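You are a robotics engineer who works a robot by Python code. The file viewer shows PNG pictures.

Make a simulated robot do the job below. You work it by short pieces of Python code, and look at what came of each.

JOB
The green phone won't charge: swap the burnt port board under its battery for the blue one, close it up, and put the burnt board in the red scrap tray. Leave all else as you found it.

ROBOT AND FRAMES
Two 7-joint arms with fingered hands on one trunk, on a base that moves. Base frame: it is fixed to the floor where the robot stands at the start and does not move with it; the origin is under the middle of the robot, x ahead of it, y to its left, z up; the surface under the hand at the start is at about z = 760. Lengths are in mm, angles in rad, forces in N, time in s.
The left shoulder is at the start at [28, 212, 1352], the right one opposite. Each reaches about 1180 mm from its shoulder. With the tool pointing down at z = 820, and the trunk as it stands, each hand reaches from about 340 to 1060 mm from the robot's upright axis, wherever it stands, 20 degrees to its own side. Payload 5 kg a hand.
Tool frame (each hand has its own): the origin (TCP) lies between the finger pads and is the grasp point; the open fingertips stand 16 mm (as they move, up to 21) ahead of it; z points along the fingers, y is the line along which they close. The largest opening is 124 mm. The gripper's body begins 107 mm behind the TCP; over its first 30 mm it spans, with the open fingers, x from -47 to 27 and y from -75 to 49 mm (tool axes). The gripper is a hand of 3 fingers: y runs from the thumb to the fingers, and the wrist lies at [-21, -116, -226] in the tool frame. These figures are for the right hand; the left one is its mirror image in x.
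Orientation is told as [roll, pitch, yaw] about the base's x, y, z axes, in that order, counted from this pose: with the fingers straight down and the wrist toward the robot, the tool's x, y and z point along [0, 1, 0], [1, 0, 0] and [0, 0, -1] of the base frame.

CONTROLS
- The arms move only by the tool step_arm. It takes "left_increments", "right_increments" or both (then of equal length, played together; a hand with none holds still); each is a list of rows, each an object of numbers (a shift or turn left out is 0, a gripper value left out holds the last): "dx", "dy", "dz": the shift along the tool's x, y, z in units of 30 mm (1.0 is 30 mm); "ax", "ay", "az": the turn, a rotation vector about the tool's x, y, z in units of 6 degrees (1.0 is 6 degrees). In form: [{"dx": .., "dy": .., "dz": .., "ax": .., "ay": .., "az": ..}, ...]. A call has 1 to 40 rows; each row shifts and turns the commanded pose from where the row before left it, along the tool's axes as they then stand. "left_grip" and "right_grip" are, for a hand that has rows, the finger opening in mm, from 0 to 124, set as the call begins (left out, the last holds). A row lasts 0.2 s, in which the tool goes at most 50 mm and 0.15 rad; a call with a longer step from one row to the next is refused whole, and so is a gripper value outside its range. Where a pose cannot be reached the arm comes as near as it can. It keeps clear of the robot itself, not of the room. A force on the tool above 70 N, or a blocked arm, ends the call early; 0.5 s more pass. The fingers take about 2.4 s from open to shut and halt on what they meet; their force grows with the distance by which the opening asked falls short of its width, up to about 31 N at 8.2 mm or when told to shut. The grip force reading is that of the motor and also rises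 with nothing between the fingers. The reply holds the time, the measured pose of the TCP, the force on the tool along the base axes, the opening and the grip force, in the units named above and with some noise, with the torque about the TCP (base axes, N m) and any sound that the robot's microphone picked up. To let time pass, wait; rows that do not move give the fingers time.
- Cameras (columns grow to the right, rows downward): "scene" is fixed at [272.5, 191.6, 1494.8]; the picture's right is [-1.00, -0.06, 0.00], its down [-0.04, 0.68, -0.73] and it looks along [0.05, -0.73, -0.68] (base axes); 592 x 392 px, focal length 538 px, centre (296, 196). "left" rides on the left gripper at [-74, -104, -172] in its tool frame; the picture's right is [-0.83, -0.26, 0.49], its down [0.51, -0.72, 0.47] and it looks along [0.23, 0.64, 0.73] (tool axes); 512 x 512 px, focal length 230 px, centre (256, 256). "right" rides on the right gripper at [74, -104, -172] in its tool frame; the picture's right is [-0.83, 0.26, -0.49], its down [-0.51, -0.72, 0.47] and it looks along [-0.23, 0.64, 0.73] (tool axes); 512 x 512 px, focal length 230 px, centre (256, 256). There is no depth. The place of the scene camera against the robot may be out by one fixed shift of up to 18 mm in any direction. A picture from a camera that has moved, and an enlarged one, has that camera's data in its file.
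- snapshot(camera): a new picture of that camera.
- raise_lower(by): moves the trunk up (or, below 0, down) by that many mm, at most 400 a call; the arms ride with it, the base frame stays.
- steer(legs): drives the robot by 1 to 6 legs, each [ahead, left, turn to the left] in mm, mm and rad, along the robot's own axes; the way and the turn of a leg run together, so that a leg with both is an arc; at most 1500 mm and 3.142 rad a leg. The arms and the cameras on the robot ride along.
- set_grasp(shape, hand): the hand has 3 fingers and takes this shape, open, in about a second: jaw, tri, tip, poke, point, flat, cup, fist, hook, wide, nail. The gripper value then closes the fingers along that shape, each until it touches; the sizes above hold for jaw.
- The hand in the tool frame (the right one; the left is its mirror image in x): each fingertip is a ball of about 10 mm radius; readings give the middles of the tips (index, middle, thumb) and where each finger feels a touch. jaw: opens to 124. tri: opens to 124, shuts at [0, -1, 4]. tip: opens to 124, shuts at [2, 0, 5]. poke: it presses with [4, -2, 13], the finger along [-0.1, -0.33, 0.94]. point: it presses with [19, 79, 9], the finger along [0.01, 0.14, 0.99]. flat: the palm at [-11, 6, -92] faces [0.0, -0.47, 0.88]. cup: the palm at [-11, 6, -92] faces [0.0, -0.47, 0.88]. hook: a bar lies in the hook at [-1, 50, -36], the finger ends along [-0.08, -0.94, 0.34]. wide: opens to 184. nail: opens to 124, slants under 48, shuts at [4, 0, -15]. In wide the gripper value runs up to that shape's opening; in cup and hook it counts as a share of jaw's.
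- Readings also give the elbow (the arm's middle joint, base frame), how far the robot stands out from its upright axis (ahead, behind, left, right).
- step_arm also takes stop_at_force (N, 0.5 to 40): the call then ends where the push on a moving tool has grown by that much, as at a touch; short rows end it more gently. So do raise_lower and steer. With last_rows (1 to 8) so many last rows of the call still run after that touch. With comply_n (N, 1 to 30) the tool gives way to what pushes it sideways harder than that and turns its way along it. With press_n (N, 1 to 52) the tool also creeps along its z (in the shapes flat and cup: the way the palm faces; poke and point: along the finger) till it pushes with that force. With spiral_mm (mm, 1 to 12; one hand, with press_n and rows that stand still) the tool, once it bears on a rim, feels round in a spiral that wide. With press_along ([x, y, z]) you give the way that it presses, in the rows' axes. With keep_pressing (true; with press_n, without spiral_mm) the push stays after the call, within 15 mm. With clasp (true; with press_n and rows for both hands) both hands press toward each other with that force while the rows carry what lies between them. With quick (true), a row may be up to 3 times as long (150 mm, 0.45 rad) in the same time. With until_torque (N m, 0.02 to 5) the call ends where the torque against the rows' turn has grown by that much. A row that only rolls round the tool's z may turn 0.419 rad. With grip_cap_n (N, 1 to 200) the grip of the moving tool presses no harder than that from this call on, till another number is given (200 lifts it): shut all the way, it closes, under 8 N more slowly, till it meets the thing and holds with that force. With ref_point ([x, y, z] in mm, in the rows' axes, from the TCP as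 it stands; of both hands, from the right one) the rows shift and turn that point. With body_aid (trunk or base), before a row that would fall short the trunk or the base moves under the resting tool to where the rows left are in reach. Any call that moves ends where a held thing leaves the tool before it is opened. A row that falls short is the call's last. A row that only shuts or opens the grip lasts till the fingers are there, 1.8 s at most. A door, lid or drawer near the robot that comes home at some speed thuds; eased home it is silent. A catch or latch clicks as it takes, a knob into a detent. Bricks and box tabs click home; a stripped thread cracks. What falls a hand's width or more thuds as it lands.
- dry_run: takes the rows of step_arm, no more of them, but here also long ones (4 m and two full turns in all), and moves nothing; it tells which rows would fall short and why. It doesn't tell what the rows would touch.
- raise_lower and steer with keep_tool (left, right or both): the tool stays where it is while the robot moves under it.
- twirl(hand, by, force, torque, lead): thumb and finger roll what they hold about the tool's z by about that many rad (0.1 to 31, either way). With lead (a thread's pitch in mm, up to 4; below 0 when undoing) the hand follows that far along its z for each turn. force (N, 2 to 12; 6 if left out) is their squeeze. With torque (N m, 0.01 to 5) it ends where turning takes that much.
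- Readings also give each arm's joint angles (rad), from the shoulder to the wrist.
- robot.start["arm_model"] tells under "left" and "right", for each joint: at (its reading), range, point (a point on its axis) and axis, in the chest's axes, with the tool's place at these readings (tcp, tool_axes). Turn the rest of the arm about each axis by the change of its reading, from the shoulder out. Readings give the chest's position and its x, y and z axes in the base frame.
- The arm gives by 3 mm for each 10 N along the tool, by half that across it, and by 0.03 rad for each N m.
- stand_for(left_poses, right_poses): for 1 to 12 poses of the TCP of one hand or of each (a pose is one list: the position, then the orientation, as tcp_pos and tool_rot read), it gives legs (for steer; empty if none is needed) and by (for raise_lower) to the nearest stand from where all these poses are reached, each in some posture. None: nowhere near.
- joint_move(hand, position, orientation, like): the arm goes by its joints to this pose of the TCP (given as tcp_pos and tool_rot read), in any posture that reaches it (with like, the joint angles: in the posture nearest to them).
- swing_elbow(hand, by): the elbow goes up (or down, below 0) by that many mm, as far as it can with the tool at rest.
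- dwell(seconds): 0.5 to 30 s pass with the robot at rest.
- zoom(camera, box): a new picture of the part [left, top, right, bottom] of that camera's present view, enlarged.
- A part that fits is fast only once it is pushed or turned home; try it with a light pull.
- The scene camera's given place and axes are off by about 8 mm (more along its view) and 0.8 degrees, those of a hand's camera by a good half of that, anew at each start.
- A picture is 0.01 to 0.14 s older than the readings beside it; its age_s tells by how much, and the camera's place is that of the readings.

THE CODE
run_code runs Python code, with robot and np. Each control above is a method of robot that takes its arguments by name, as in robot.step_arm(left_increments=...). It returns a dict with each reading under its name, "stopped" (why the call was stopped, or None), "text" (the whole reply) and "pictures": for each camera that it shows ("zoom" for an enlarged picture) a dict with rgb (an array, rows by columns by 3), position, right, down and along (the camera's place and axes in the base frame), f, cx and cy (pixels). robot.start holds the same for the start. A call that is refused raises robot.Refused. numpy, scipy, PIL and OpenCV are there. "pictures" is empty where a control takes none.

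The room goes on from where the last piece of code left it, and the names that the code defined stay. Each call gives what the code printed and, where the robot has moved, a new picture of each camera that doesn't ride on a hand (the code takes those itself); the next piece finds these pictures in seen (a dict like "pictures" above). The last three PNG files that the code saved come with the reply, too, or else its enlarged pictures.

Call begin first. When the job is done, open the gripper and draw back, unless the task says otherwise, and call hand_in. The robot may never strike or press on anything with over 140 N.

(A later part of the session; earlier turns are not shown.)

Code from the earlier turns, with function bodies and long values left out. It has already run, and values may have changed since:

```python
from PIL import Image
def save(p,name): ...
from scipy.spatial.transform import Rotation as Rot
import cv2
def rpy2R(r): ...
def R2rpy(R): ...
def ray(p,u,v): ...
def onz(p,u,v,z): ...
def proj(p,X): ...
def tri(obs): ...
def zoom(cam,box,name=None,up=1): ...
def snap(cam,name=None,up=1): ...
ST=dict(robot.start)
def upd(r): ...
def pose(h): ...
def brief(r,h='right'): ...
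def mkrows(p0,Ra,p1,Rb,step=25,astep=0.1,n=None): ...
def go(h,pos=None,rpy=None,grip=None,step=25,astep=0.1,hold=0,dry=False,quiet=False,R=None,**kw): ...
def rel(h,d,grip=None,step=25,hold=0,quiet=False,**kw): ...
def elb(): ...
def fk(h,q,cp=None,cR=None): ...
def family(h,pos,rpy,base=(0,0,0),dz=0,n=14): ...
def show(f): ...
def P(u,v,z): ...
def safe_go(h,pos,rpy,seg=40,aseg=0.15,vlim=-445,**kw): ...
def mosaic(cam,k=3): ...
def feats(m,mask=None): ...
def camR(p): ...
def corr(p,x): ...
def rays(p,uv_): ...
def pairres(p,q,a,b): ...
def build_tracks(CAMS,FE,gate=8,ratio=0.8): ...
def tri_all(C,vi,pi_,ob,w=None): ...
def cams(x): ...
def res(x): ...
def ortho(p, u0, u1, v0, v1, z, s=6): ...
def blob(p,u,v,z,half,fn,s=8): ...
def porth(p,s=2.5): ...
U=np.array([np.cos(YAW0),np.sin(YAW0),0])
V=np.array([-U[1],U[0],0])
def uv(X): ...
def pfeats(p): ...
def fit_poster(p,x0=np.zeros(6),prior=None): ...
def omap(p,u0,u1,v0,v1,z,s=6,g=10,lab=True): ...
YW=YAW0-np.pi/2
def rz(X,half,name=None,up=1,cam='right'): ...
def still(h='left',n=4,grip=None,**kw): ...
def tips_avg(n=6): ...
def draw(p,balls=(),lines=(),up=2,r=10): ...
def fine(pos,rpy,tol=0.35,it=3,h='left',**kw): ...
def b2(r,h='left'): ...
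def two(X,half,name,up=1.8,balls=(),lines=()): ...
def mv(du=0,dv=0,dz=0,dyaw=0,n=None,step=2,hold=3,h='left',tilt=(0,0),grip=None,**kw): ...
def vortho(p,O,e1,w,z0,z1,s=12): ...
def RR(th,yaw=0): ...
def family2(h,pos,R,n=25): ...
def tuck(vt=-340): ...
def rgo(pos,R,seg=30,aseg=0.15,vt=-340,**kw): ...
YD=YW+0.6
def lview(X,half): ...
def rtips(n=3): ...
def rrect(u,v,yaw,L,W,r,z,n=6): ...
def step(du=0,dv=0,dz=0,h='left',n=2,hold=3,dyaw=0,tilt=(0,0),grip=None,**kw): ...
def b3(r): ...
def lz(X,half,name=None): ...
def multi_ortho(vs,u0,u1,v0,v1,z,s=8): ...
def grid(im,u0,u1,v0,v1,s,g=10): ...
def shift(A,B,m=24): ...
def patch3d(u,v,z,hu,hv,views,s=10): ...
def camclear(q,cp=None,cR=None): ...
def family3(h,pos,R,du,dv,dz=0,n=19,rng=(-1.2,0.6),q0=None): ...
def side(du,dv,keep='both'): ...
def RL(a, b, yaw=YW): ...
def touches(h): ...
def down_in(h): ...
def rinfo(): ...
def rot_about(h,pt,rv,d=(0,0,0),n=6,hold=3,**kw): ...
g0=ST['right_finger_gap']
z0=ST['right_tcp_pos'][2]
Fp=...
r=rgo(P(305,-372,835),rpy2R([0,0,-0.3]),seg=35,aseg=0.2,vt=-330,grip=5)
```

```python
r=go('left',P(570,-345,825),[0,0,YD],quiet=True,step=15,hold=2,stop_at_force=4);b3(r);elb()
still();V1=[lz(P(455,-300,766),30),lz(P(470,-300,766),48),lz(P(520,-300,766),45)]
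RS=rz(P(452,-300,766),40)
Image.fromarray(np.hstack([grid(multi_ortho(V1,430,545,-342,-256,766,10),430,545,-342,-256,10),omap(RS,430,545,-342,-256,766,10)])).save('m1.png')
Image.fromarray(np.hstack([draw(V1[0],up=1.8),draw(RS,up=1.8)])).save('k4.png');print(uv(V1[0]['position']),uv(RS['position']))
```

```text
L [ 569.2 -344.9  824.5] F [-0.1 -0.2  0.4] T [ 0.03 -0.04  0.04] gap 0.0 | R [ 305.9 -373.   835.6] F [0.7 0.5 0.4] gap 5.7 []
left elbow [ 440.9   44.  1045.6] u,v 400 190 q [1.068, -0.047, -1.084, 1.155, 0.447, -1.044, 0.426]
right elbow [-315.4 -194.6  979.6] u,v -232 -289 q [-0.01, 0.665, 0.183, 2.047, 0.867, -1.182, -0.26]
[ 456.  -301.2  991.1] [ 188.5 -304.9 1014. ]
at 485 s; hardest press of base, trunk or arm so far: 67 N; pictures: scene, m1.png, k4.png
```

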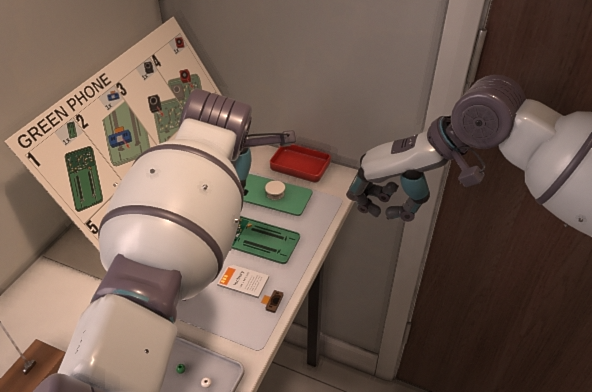

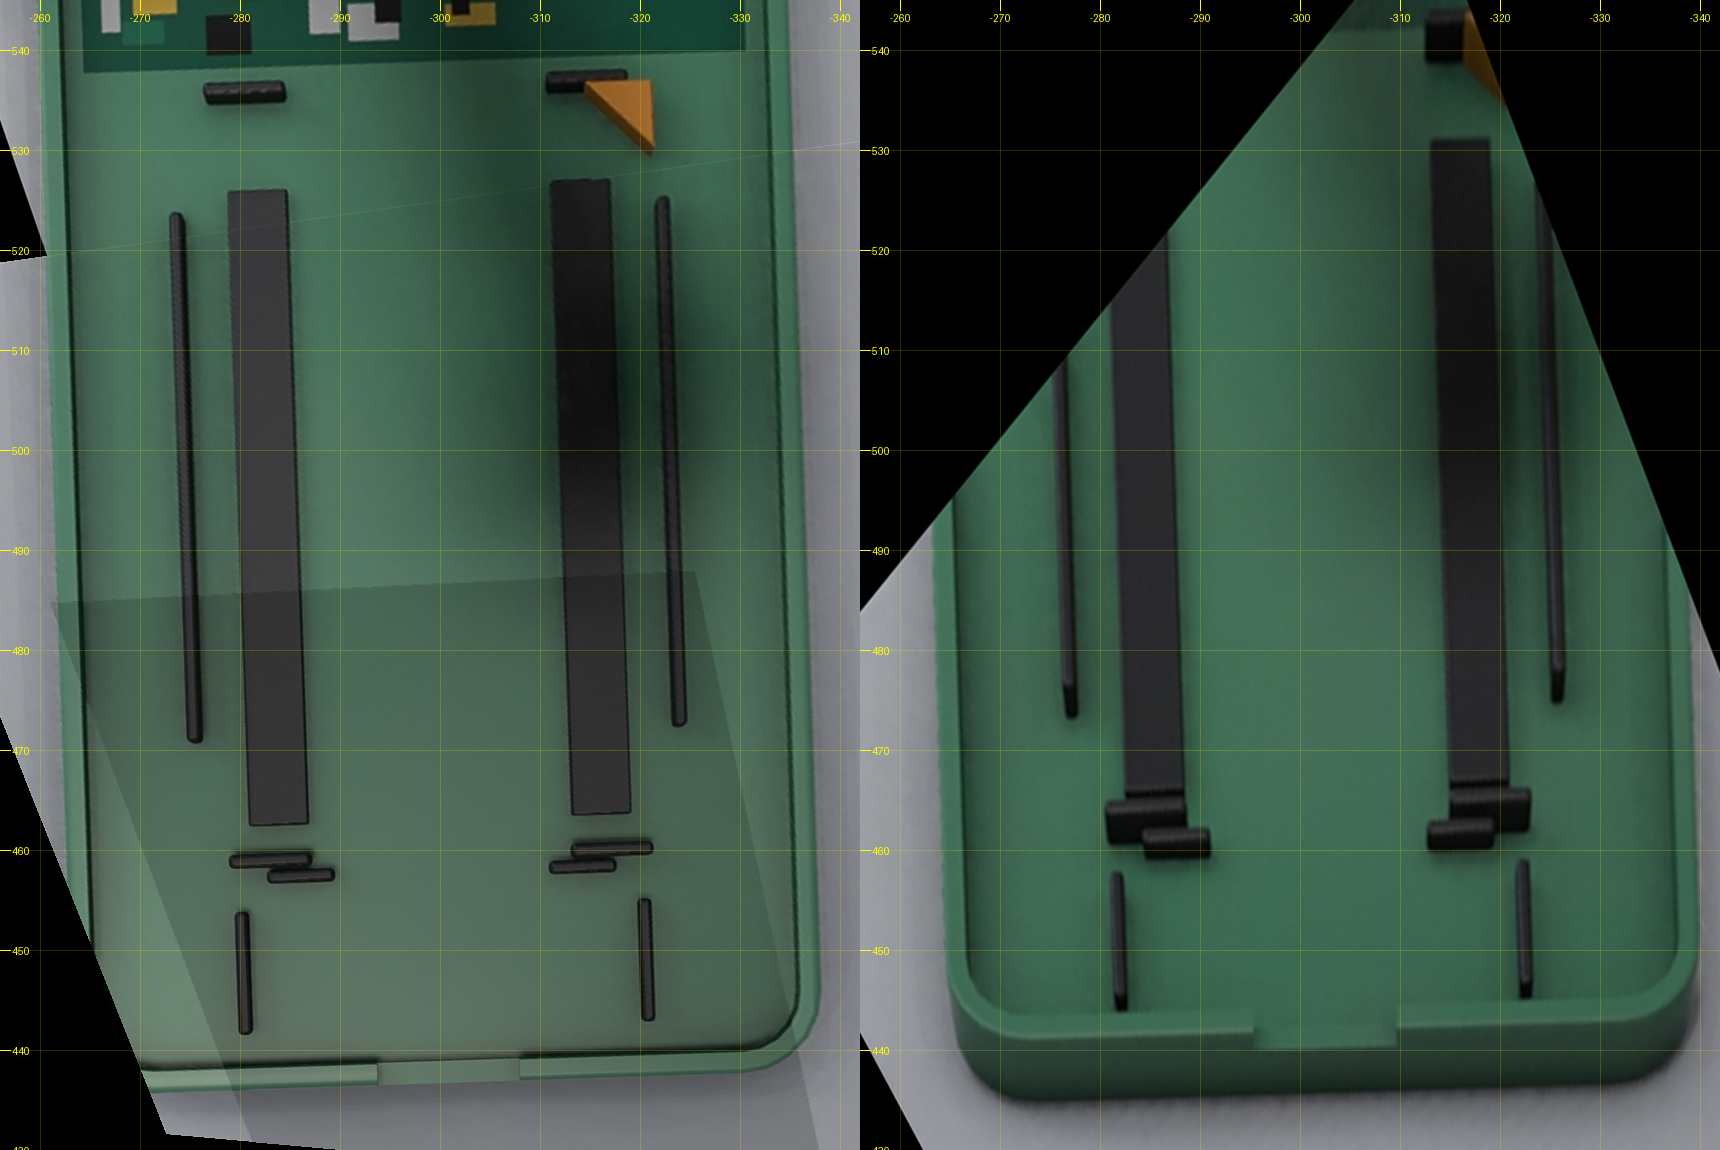

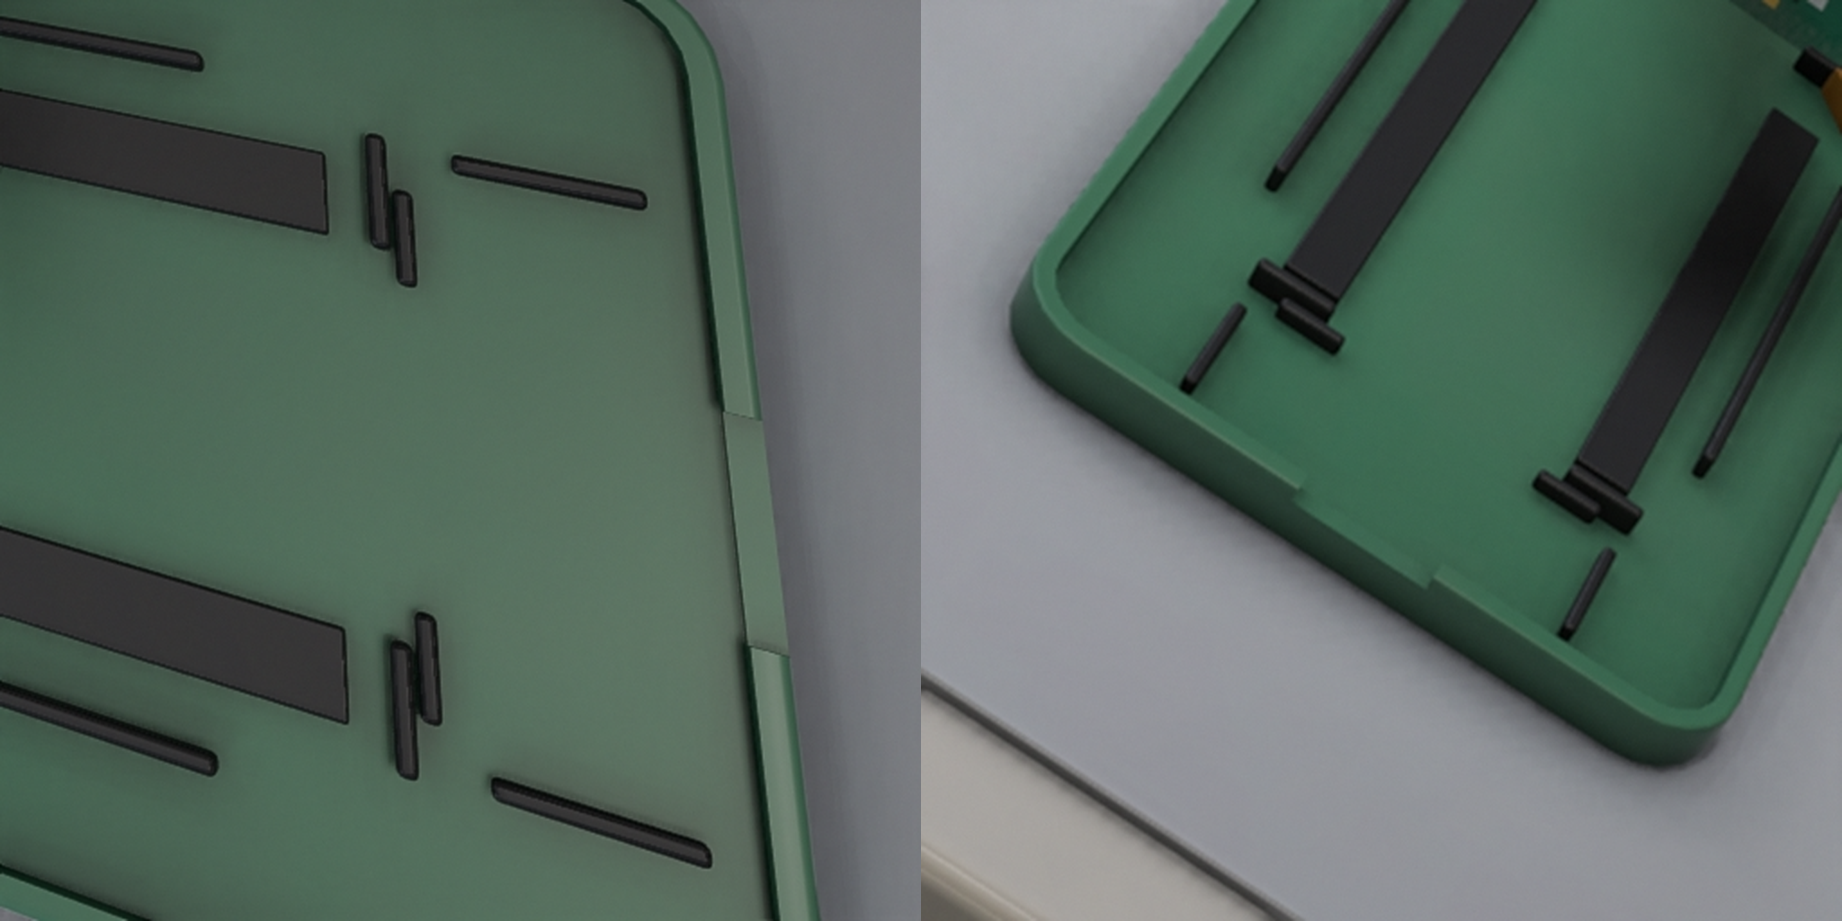

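```python
PHYAW=0.031
r=go('left',P(545,-190,840),[0,0,YW+0.175],quiet=True,step=15,stop_at_force=4);b3(r)
r=upd(robot.set_grasp(shape='nail',hand='left'));b3(r)
r=still(n=8,grip=40,grip_cap_n=5);b3(r)
T,TW=tips_avg(4);print(T)
def RLN(yaw,roll=-0.02,pitch=0): return Rot.from_rotvec([0,0,yaw]).as_matrix()@Rot.from_rotvec(V*pitch).as_matrix()@Rot.from_rotvec(U*roll).as_matrix()@rpy2R([0,0,YW])
TNL=np.array([1.5,0,-6.0])   # where the nails bite, tool axes
RBL=RLN(0.175)
r=go('left',P(570,-146.5,790)-RBL@TNL,R=RBL,quiet=True,step=8,hold=3,stop_at_force=3);b3(r);elb()
T,TW=tips_avg(3);print(T,[uv(x) for x in TW])
a,b=two(P(568,-148,775),42,'k4',balls=TW[[0,2]])
Image.fromarray(np.hstack([omap(x,540,600,-190,-110,770.1,11) for x in(a,b)])).save('m1.png')
```

```text
L [ 545.3 -189.8  839.6] F [-0.1 -1.  -0.4] T [-0.01 -0.01  0.03] gap 0.0 | R [ 305.9 -373.   835.7] F [-0.2 -0.5 -0.1] gap 5.7 []
L [ 545.2 -190.3  839.7] F [0.7 0.6 0.8] T [-0.03 -0.01 -0.06] gap 116.4 | R [ 306.  -373.1  835.7] F [ 0.1 -0.7  0.5] gap 5.7 []
L [ 545.2 -190.3  839.7] F [-0.   0.1  0. ] T [0.01 0.   0.  ] gap 40.4 | R [ 305.9 -373.   835.7] F [ 0.  -0.2  0.2] gap 5.7 []
[[ -4.1  29.4 -14.8]
 [ 12.7  -3.6 -56. ]
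 [ -2.7 -30.8 -15.9]]
L [ 567.  -148.1  783. ] F [-0.1  0.1 -0. ] T [0.03 0.02 0.02] gap 40.4 | R [ 305.9 -373.   835.7] F [-0.3 -0.1  0.3] gap 5.7 []
left elbow [ 532.7  226.9 1023.1] u,v 425 393 q [0.965, 0.38, -1.103, 1.518, 0.874, -0.927, -0.11]
right elbow [-315.4 -194.6  979.6] u,v -232 -289 q [-0.01, 0.665, 0.183, 2.047, 0.867, -1.182, -0.26]
[[ -4.1  29.4 -14.8]
 [ 12.7  -3.6 -56. ]
 [ -2.7 -30.8 -15.9]] [array([ 568.1, -177.6,  798.5]), array([ 578.7, -141.3,  839. ]), array([ 558.9, -118.1,  798.4])]
at 503 s; hardest press of base, trunk or arm so far: 67 N; pictures: scene, k4.png, m1.png
```

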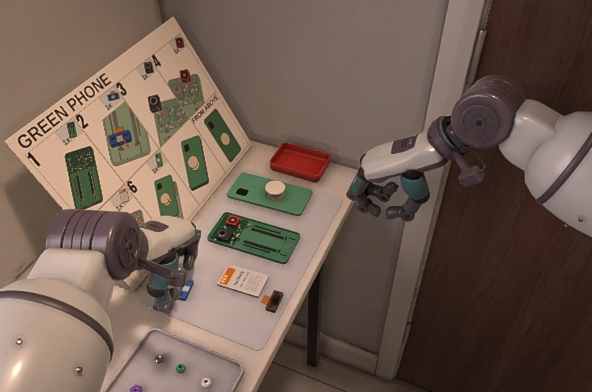

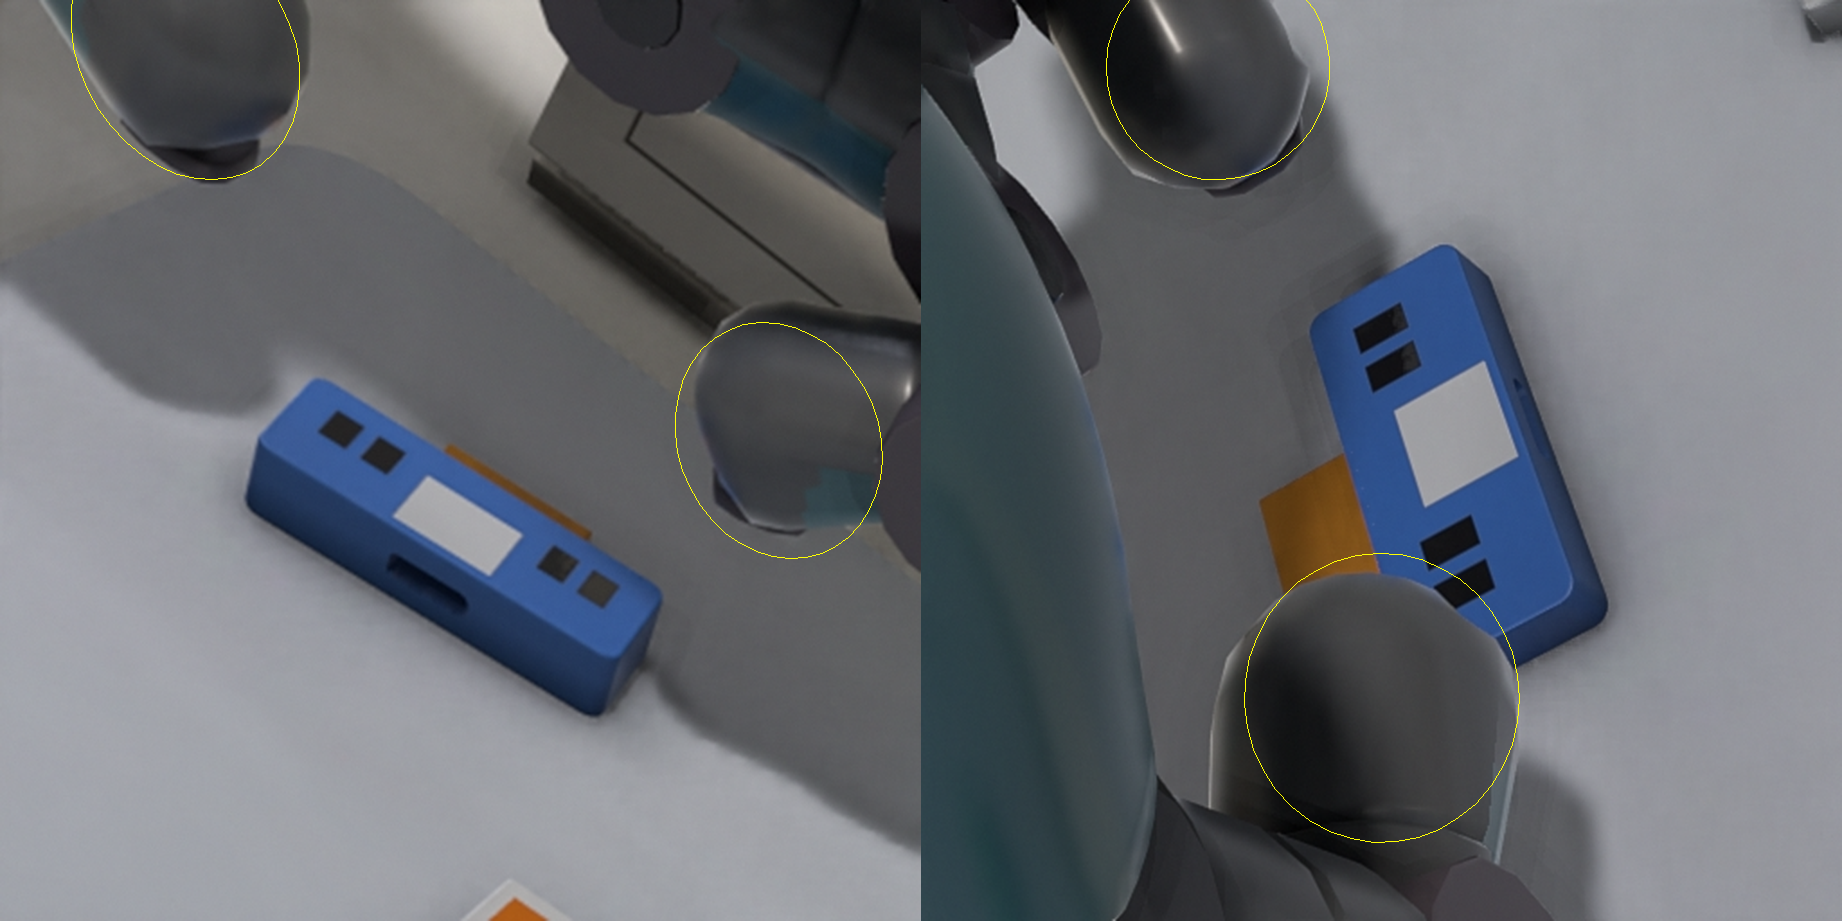

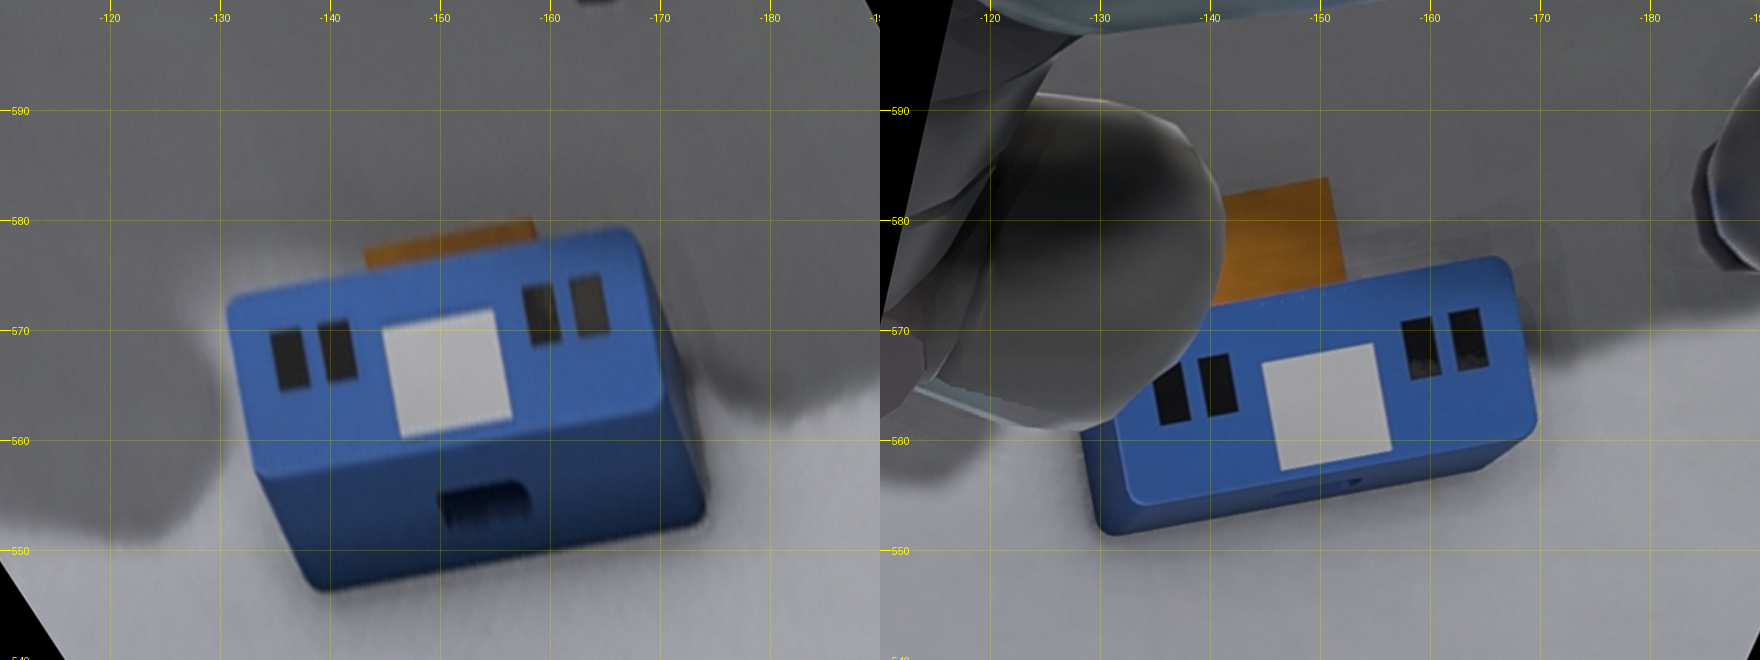

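```python
def linfo():
    p,R=pose('left');touches('left');print('   tips',[uv(p+R@np.array(x)) for x in np.array(ST['left_fingertips'])[[0,2]]],'gf',ST['left_grasp_force'])
r=step(du=-3.2,dv=-2.0,dz=-16,n=8,stop_at_force=2);b3(r);linfo()
r=step(dz=-12,n=16,stop_at_force=2);b3(r)
r=upd(robot.dwell(seconds=0.5));b3(r);linfo()
a,b=two(P(566,-150,770),35,'k4')
Image.fromarray(np.hstack([omap(x,540,600,-190,-110,770.1,11) for x in(a,b)])).save('m1.png')
```

```text
L [ 565.3 -146.3  767.6] F [ 0.2  0.1 -0.2] T [ 0.   -0.01  0.  ] gap 40.4 | R [ 305.9 -373.   835.7] F [-0.   0.  -0.1] gap 5.7 []
left no touch
   tips [array([ 566.4, -175.7,  783. ]), array([ 557.2, -116.2,  782.9])] gf 0.1
L [ 565.2 -147.9  758. ] F [0.8 0.2 0. ] T [0.02 0.02 0.02] gap 40.4 | R [ 305.9 -373.1  835.6] F [-0.3 -0.2  0.2] gap 5.7 ['stopped in row 17 (left hand): the force on the tool changed by as much as was asked; the commanded pose now l']
L [ 565.3 -148.   758. ] F [-0.   0.   0.4] T [-0.    0.01  0.01] gap 40.4 | R [ 305.9 -373.   835.7] F [-0.4  0.1  0. ] gap 5.7 []
left no touch
   tips [array([ 566.4, -177.3,  773.4]), array([ 557.2, -117.8,  773.3])] gf 0.0
at 510 s; hardest press of base, trunk or arm so far: 67 N; pictures: scene, k4.png, m1.png
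```

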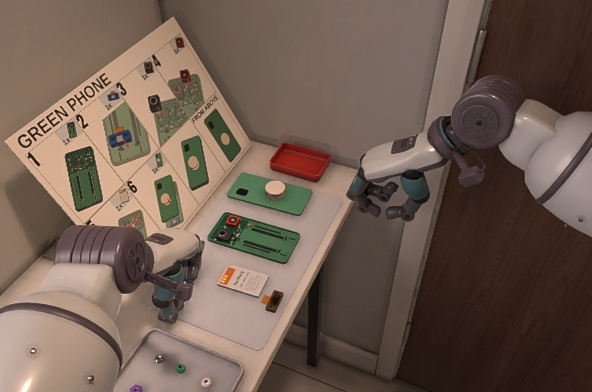

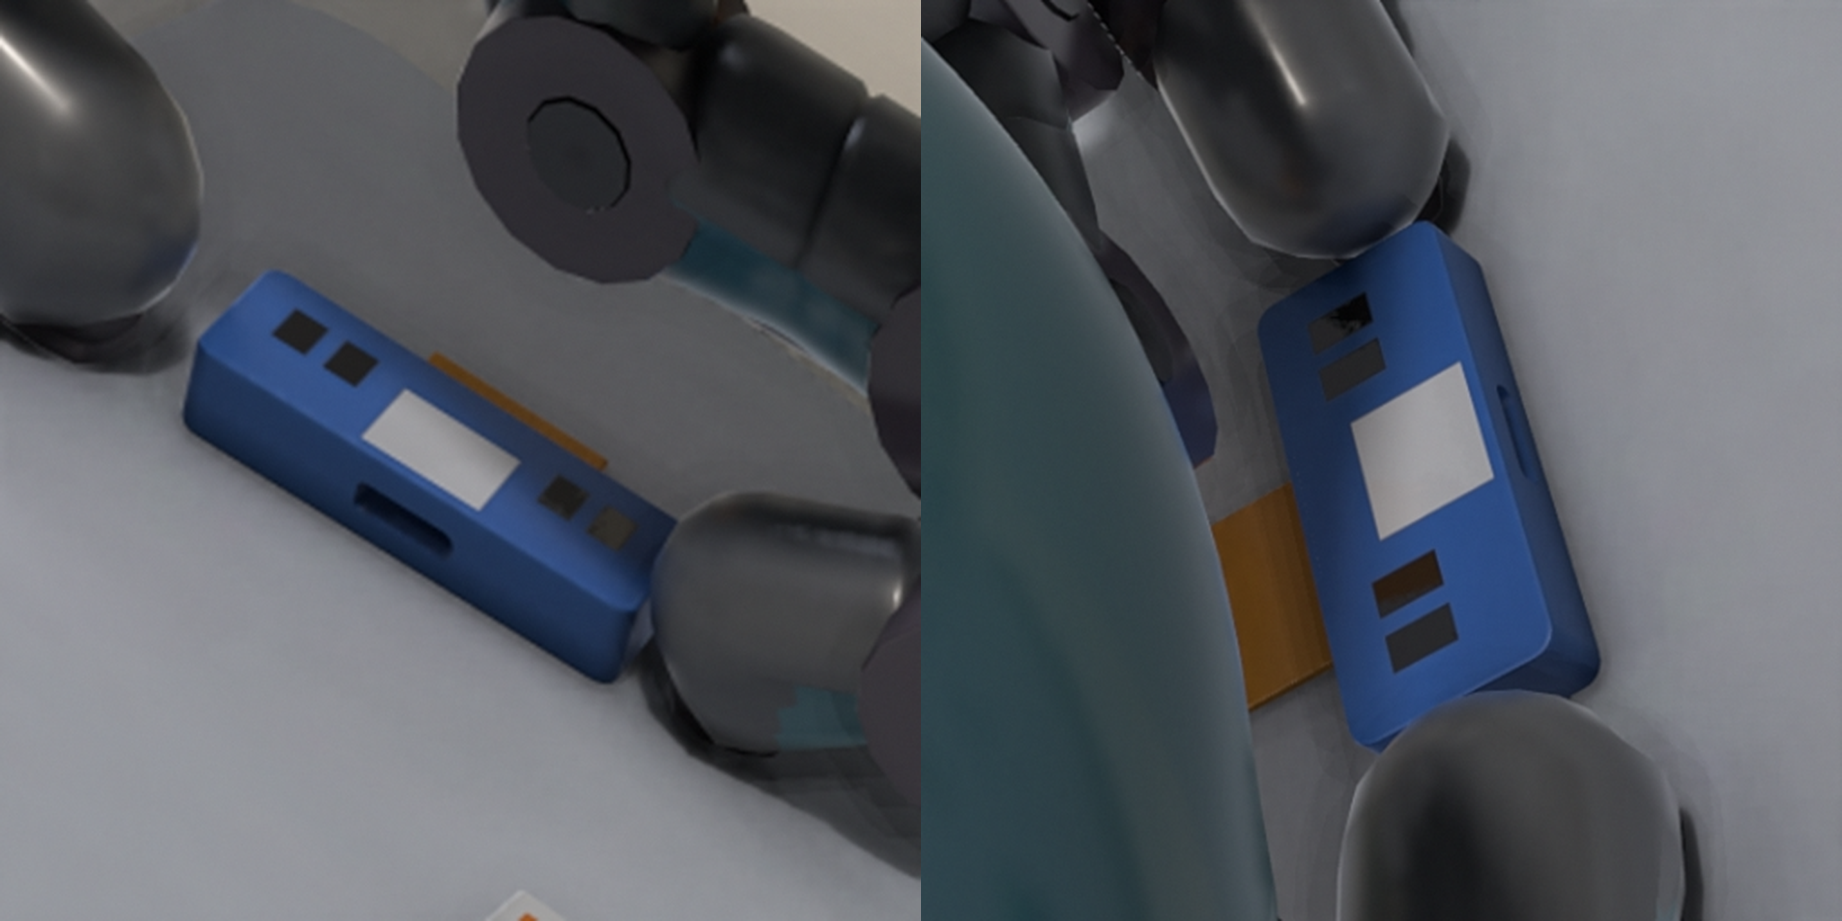

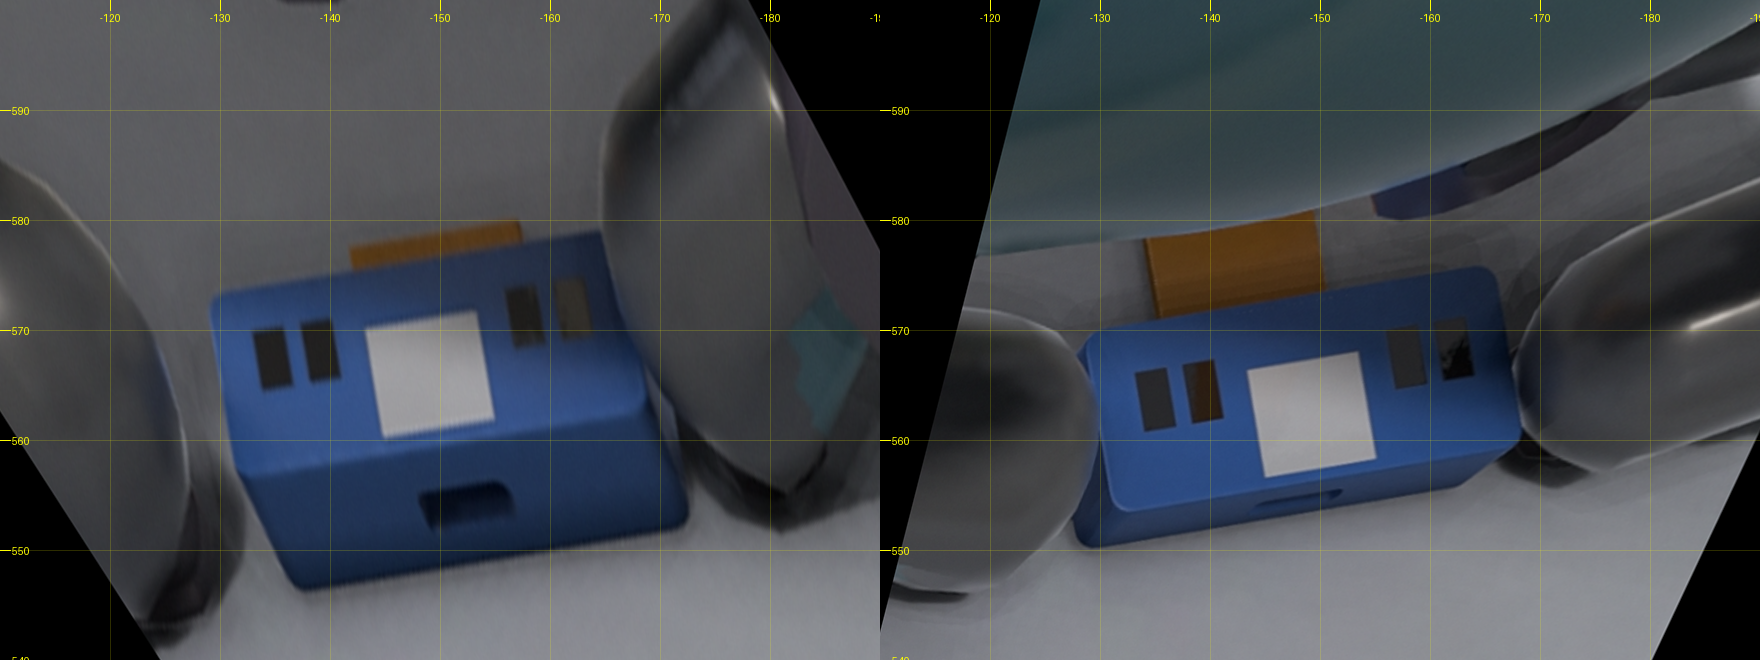

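```python
r=step(dv=-1.8,dz=2.9,n=3);b3(r);linfo()
r=still(n=8,grip=0,grip_cap_n=6);b3(r);linfo()
r=upd(robot.dwell(seconds=1));b3(r);linfo()
r=step(dz=10,n=4);b3(r);linfo()
a,b=two(P(566,-150,778),35,'k4')
```

```text
L [ 564.6 -148.9  759.6] F [ 0.2 -0.1  0.1] T [ 0.05 -0.    0.01] gap 40.4 | R [ 306.  -373.1  835.7] F [ 0.2 -0.2 -0.1] gap 5.7 []
left no touch
   tips [array([ 565.7, -178.3,  775. ]), array([ 556.5, -118.8,  774.9])] gf 0.1
L [ 565.1 -149.2  760.6] F [0.1 0.2 1.5] T [-0.04 -0.    0.01] gap 30.0 | R [ 305.8 -373.   835.7] F [ 0. -0.  0.] gap 5.7 []
left touch [array([ 567.6, -166.7,  767.9]), None, array([ 562.8, -129.1,  766.1])]
   tips [array([ 564.4, -173.4,  774.9]), array([ 557.3, -122.6,  775.7])] gf 6.2
L [ 565.1 -149.2  760.6] F [0.3 0.4 2.3] T [-0.02 -0.01  0.03] gap 30.2 | R [ 305.8 -373.   835.8] F [-0.  -0.  -0.1] gap 5.7 []
left touch [array([ 567.4, -166.7,  767.9]), None, array([ 562.8, -129.5,  766.2])]
   tips [array([ 564.4, -173.4,  774.9]), array([ 557.3, -122.6,  775.7])] gf 6.2
L [ 566.2 -150.6  769.3] F [ 0.1 -0.2  0.2] T [-0.02 -0.01 -0.02] gap 30.0 | R [ 306.  -373.1  835.8] F [ 0.2 -0.   0.2] gap 5.7 []
left touch [array([ 570.2, -169.2,  776.4]), None, array([ 563.7, -131.6,  775.1])]
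   tips [array([ 565.6, -174.8,  783.6]), array([ 558.4, -124. ,  784.5])] gf 5.9
at 516 s; hardest press of base, trunk or arm so far: 67 N; pictures: scene, k4.png
```

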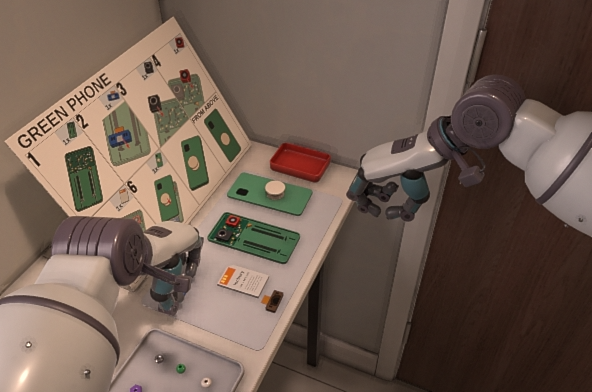

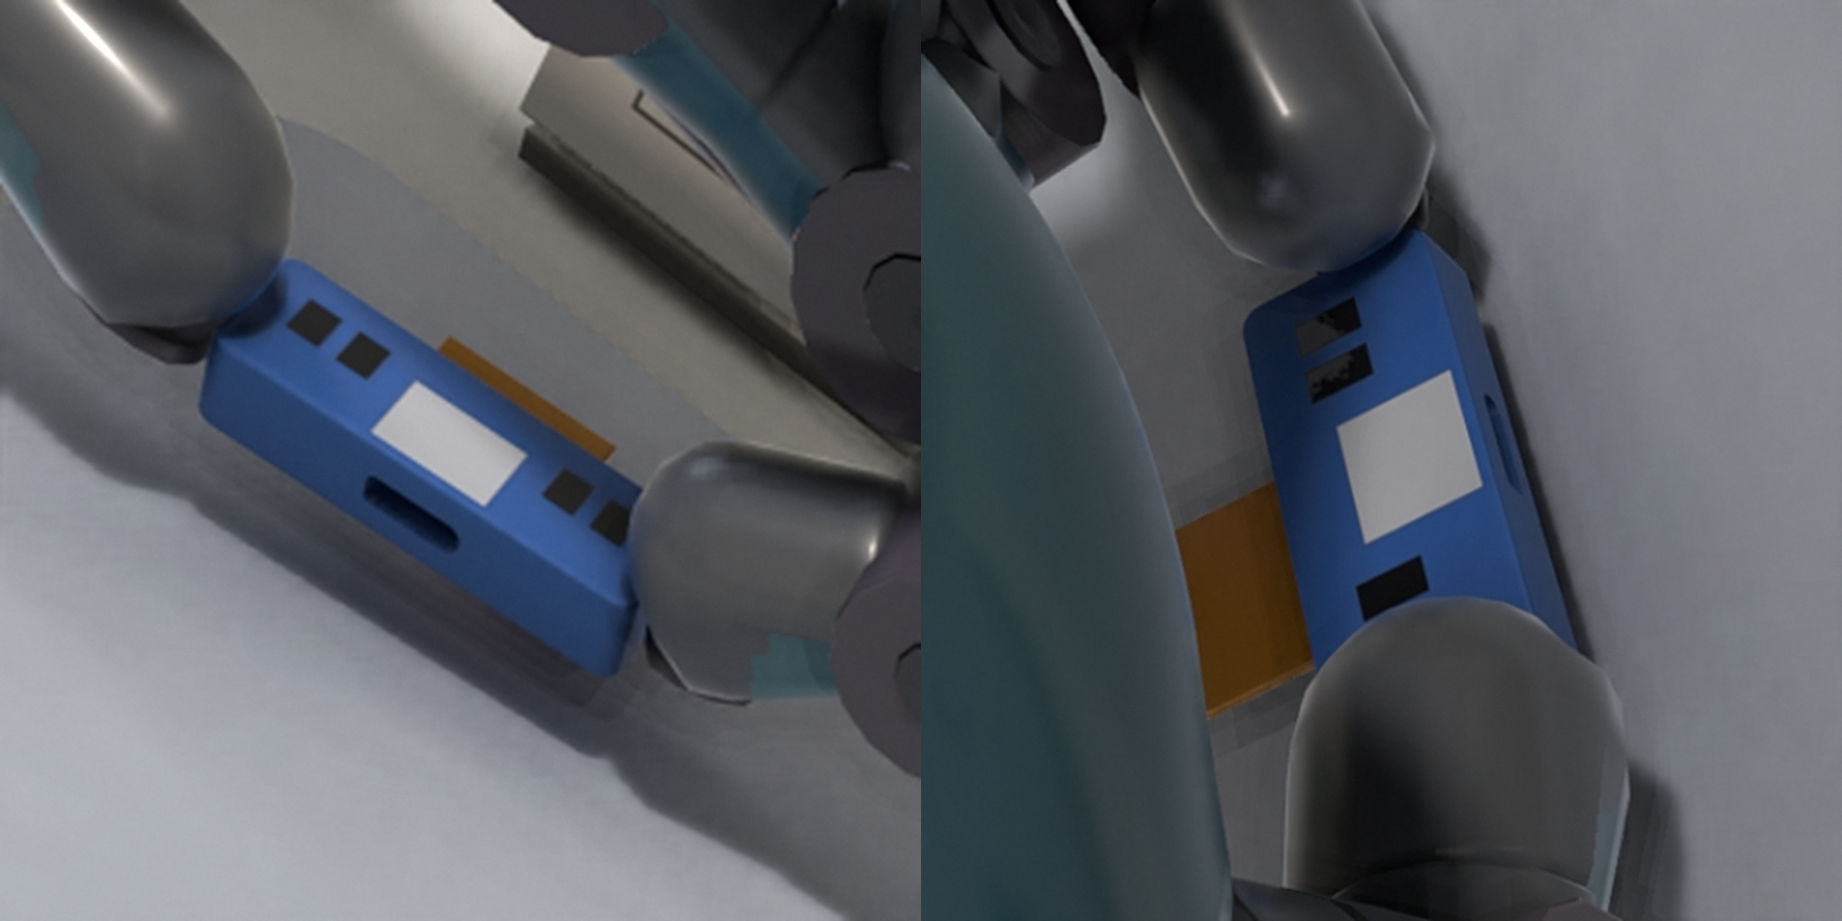

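```python
r=step(dz=14,n=4,hold=0);b3(r)
RS1=RLN(PHYAW+0.03)
r=go('left',P(449,-300,783),R=RS1,quiet=True,step=10,astep=0.03,hold=1);b3(r);linfo();elb()
r=step(dz=-12,n=6);b3(r);linfo()
def look(X,half,z,box,s=12,name='k4'):
    a,b=two(X,half,name)
    Image.fromarray(np.hstack([omap(x,*box,z,s,5) for x in(a,b)])).save('m1.png');return a,b
a,b=look(P(452,-300,772),36,780.5,(425,480,-340,-262),11)
print(uv(a['position']),uv(b['position']))
```

```text
L [ 566.1 -150.   783.8] F [-0.5  0.1 -0.7] T [ 0.   -0.01 -0.01] gap 30.0 | R [ 306.  -373.1  835.6] F [ 0.  -0.4 -0.2] gap 5.7 []
L [ 448.8 -301.7  783. ] F [-0.1 -0.1 -0.6] T [ 0.04 -0.02 -0.01] gap 30.1 | R [ 305.9 -373.1  835.8] F [-0.2 -0.7  1. ] gap 5.7 []
left touch [array([ 451. , -319.7,  790.7]), None, array([ 448.7, -281.7,  788.8])]
   tips [array([ 445.3, -325.9,  798.1]), array([ 443.9, -274. ,  798.6])] gf 5.9
left elbow [ 457.1  106.1 1008.1] u,v 395 254 q [0.979, 0.089, -1.19, 1.388, 0.74, -0.963, -0.04]
right elbow [-315.4 -194.6  979.6] u,v -232 -289 q [-0.01, 0.665, 0.182, 2.047, 0.867, -1.182, -0.26]
L [ 448.9 -300.9  771.1] F [-0.  -0.5  0.1] T [ 0.03  0.01 -0.02] gap 30.1 | R [ 305.9 -373.   835.7] F [ 0.2  0.1 -0.2] gap 5.7 []
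left touch [array([ 451.3, -318.4,  778.8]), None, array([ 448.8, -281.2,  776.9])]
   tips [array([ 445.5, -325.1,  786.2]), array([ 444.1, -273.2,  786.7])] gf 6.0
[ 188.5 -304.9 1014.1] [ 370.8 -202.   937.1]
at 524 s; hardest press of base, trunk or arm so far: 67 N; pictures: scene, k4.png, m1.png
```

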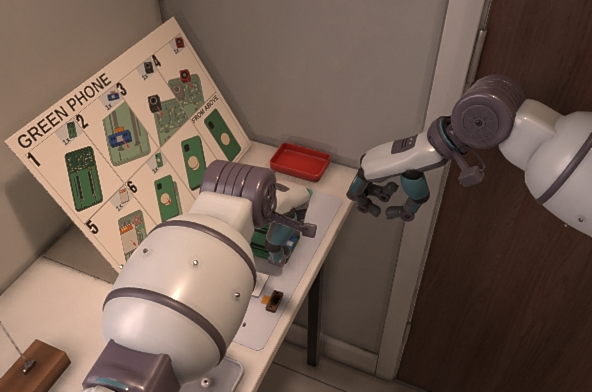

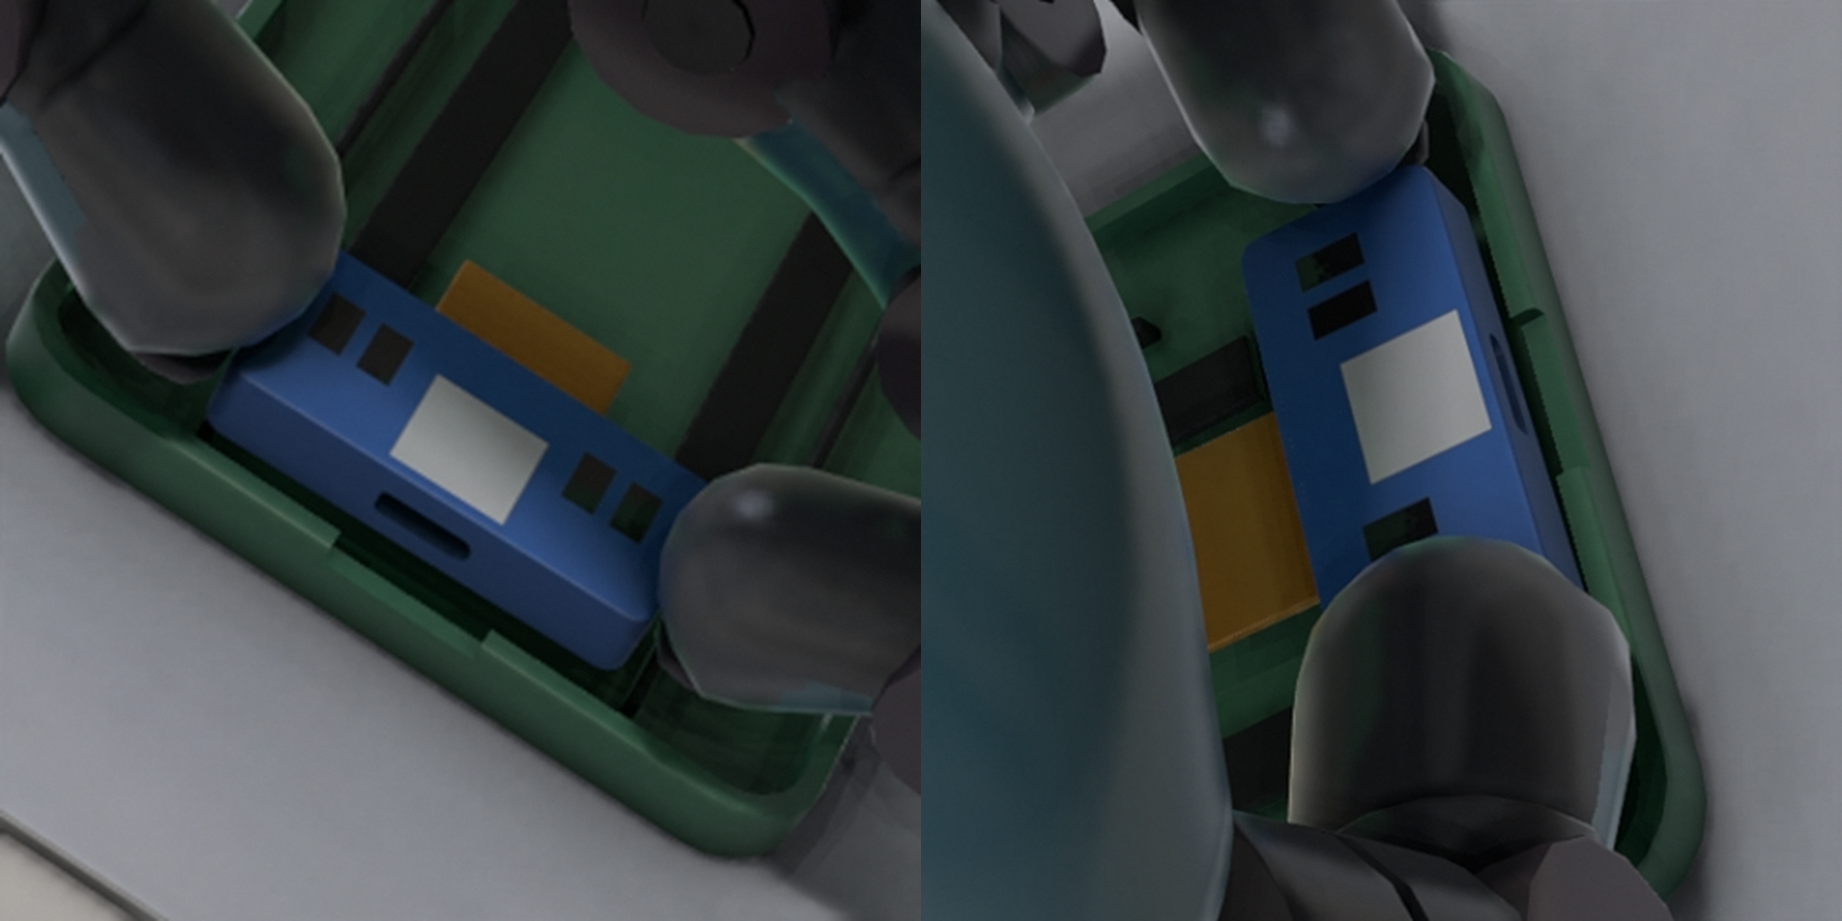

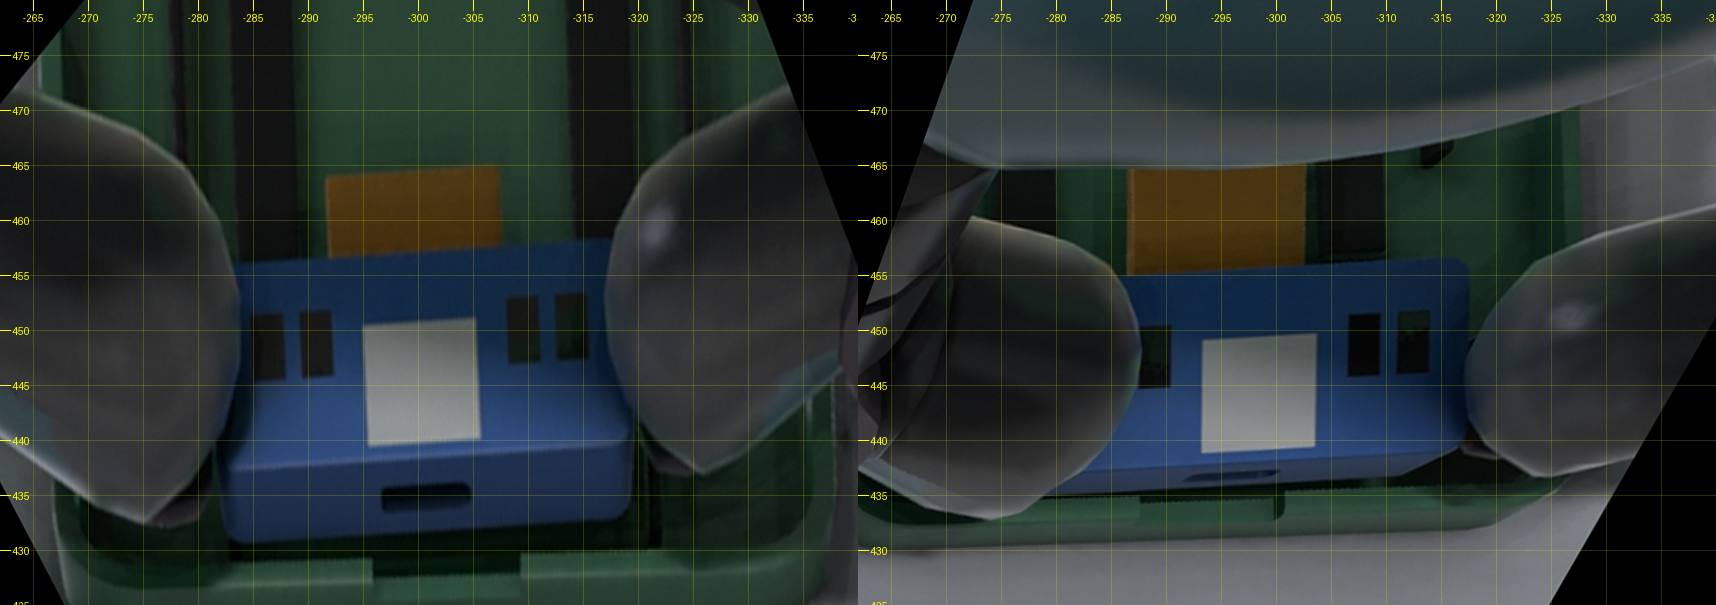

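```python
NB=(431,443,-316,-286)
NREF={'R':(ortho(a,*NB,769.2,12),np.array([441.3,-302.5])),'L':(ortho(b,*NB,769.2,12),np.array([439.7,-300.9]))}
def notch(p,k):
    big=ortho(p,NB[0]-4,NB[1]+4,NB[2]-4,NB[3]+4,769.2,12);t=NREF[k][0]
    if k=='R': t=t[18:];big=big[18:]
    else: t=t[44:];big=big[44:]
    f=lambda im:(lambda g:g-cv2.GaussianBlur(g,(0,0),10))(im[...,1].astype('float32'))
    M=cv2.matchTemplate(f(big),f(t),cv2.TM_CCOEFF_NORMED);y,x=np.unravel_index(M.argmax(),M.shape)
    return NREF[k][1]+np.array([-(y-48)/12,-(x-48)/12]),M.max()
def square(p,z):
    s=14;im=ortho(p,432,462,-314,-286,z,s).astype(float)
    m=((im[...,0]>0.8*im[...,2])&(im[...,2]>0.85*im[...,1])&(im[...,0]<1.15*im[...,2])&(im.sum(2)>170)).astype('uint8')
    m=cv2.morphologyEx(m,cv2.MORPH_OPEN,np.ones((7,7)))
    n,lab,st,ce=cv2.connectedComponentsWithStats(m);k=min(range(1,n),key=lambda i:abs(st[i,4]/s/s-104)+np.hypot(*(ce[i]-[196,230]))/s)
    ys,xs=np.nonzero(lab==k);c=ce[k];C=np.cov(xs,ys)/s/s
    cols=range(int(c[0]-3.5*s),int(c[0]+3.5*s));mid=[ys[xs==x].mean() for x in cols];ln=np.mean([(xs==x).sum() for x in cols])/s
    sl=-np.polyfit(list(cols),mid,1)[0]
    return np.array([462-(c[1]+.5)/s,-286-(c[0]+.5)/s]),sl,ln,st[k,4]/s/s
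def boardpose(a,b,z):
    out={}
    for k,p in(('R',a),('L',b)):
        n,sc=notch(p,k);c,sl,ln,ar=square(p,z);o=uv(p['position']);g=(c-o[:2])/(o[2]-z)
        out[k]=(c-n,g,sl,ln);print(' ',k,'notch',np.round(n,2),round(sc,2),'sq',np.round(c,2),'slope',round(np.rad2deg(sl),2),'len',round(ln,2),'area',round(ar))
    A=np.array([[1,0,-out['R'][1][0]],[0,1,-out['R'][1][1]],[1,0,-out['L'][1][0]],[0,1,-out['L'][1][1]]]);y=np.r_[out['R'][0],out['L'][0]]
    x=np.linalg.lstsq(A,y,rcond=None)[0];gR,gL=out['R'][1][0],out['L'][1][0]
    roll=(out['L'][2]-out['R'][2])/(gR-gL);yaw=out['R'][2]+gR*roll
    pitch=(out['R'][3]-out['L'][3])/9.8/(gR-gL)
    print('square vs notch du %.2f dv %.2f z %.2f | yaw-phone %.2f roll(left up) %.2f pitch(far up) %.2f deg | res'%(x[0],x[1]-PHYAW*x[0],z-x[2],np.rad2deg(yaw-PHYAW),np.rad2deg(roll),np.rad2deg(pitch)),np.round(A@x-y,2))
    return x
boardpose(a,b,780)
r=rot_about('left',P(448,-299,777),V*0.085+U*0.017+np.array([0,0,-0.022]),d=P(1.3,-2,-1),n=6);b3(r)
a,b=look(P(452,-300,772),36,779,(425,480,-340,-262),11);boardpose(a,b,779)
```

```text
R notch [ 441.3 -302.5] 0.92 sq [ 445.81 -300.34] slope 3.78 len 10.84 area 110
  L notch [ 439.7 -300.9] 0.91 sq [ 444.46 -298.75] slope 3.29 len 10.22 area 105
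square vs notch du 4.79 dv 1.95 z 779.81 | yaw-phone 1.15 roll(left up) -0.78 pitch(far up) 5.73 deg | res [ 0.07 -0.07 -0.07  0.07]
L [ 450.1 -301.2  770.5] F [-0.   0.3 -0.2] T [-0.04  0.05 -0.03] gap 30.1 | R [ 305.9 -373.   835.7] F [ 0.3 -0.2  0. ] gap 5.7 []
  R notch [ 441.3 -302.5] 0.77 sq [ 448.09 -301.72] slope 2.08 len 10.08 area 103
  L notch [ 440.03 -300.82] 0.69 sq [ 446.49 -299.92] slope 2.21 len 9.89 area 101
square vs notch du 6.48 dv 0.69 z 779.20 | yaw-phone 0.50 roll(left up) 0.17 pitch(far up) 1.45 deg | res [-0.09  0.12  0.09 -0.12]
at 526 s; hardest press of base, trunk or arm so far: 67 N; pictures: scene, k4.png, m1.png
```

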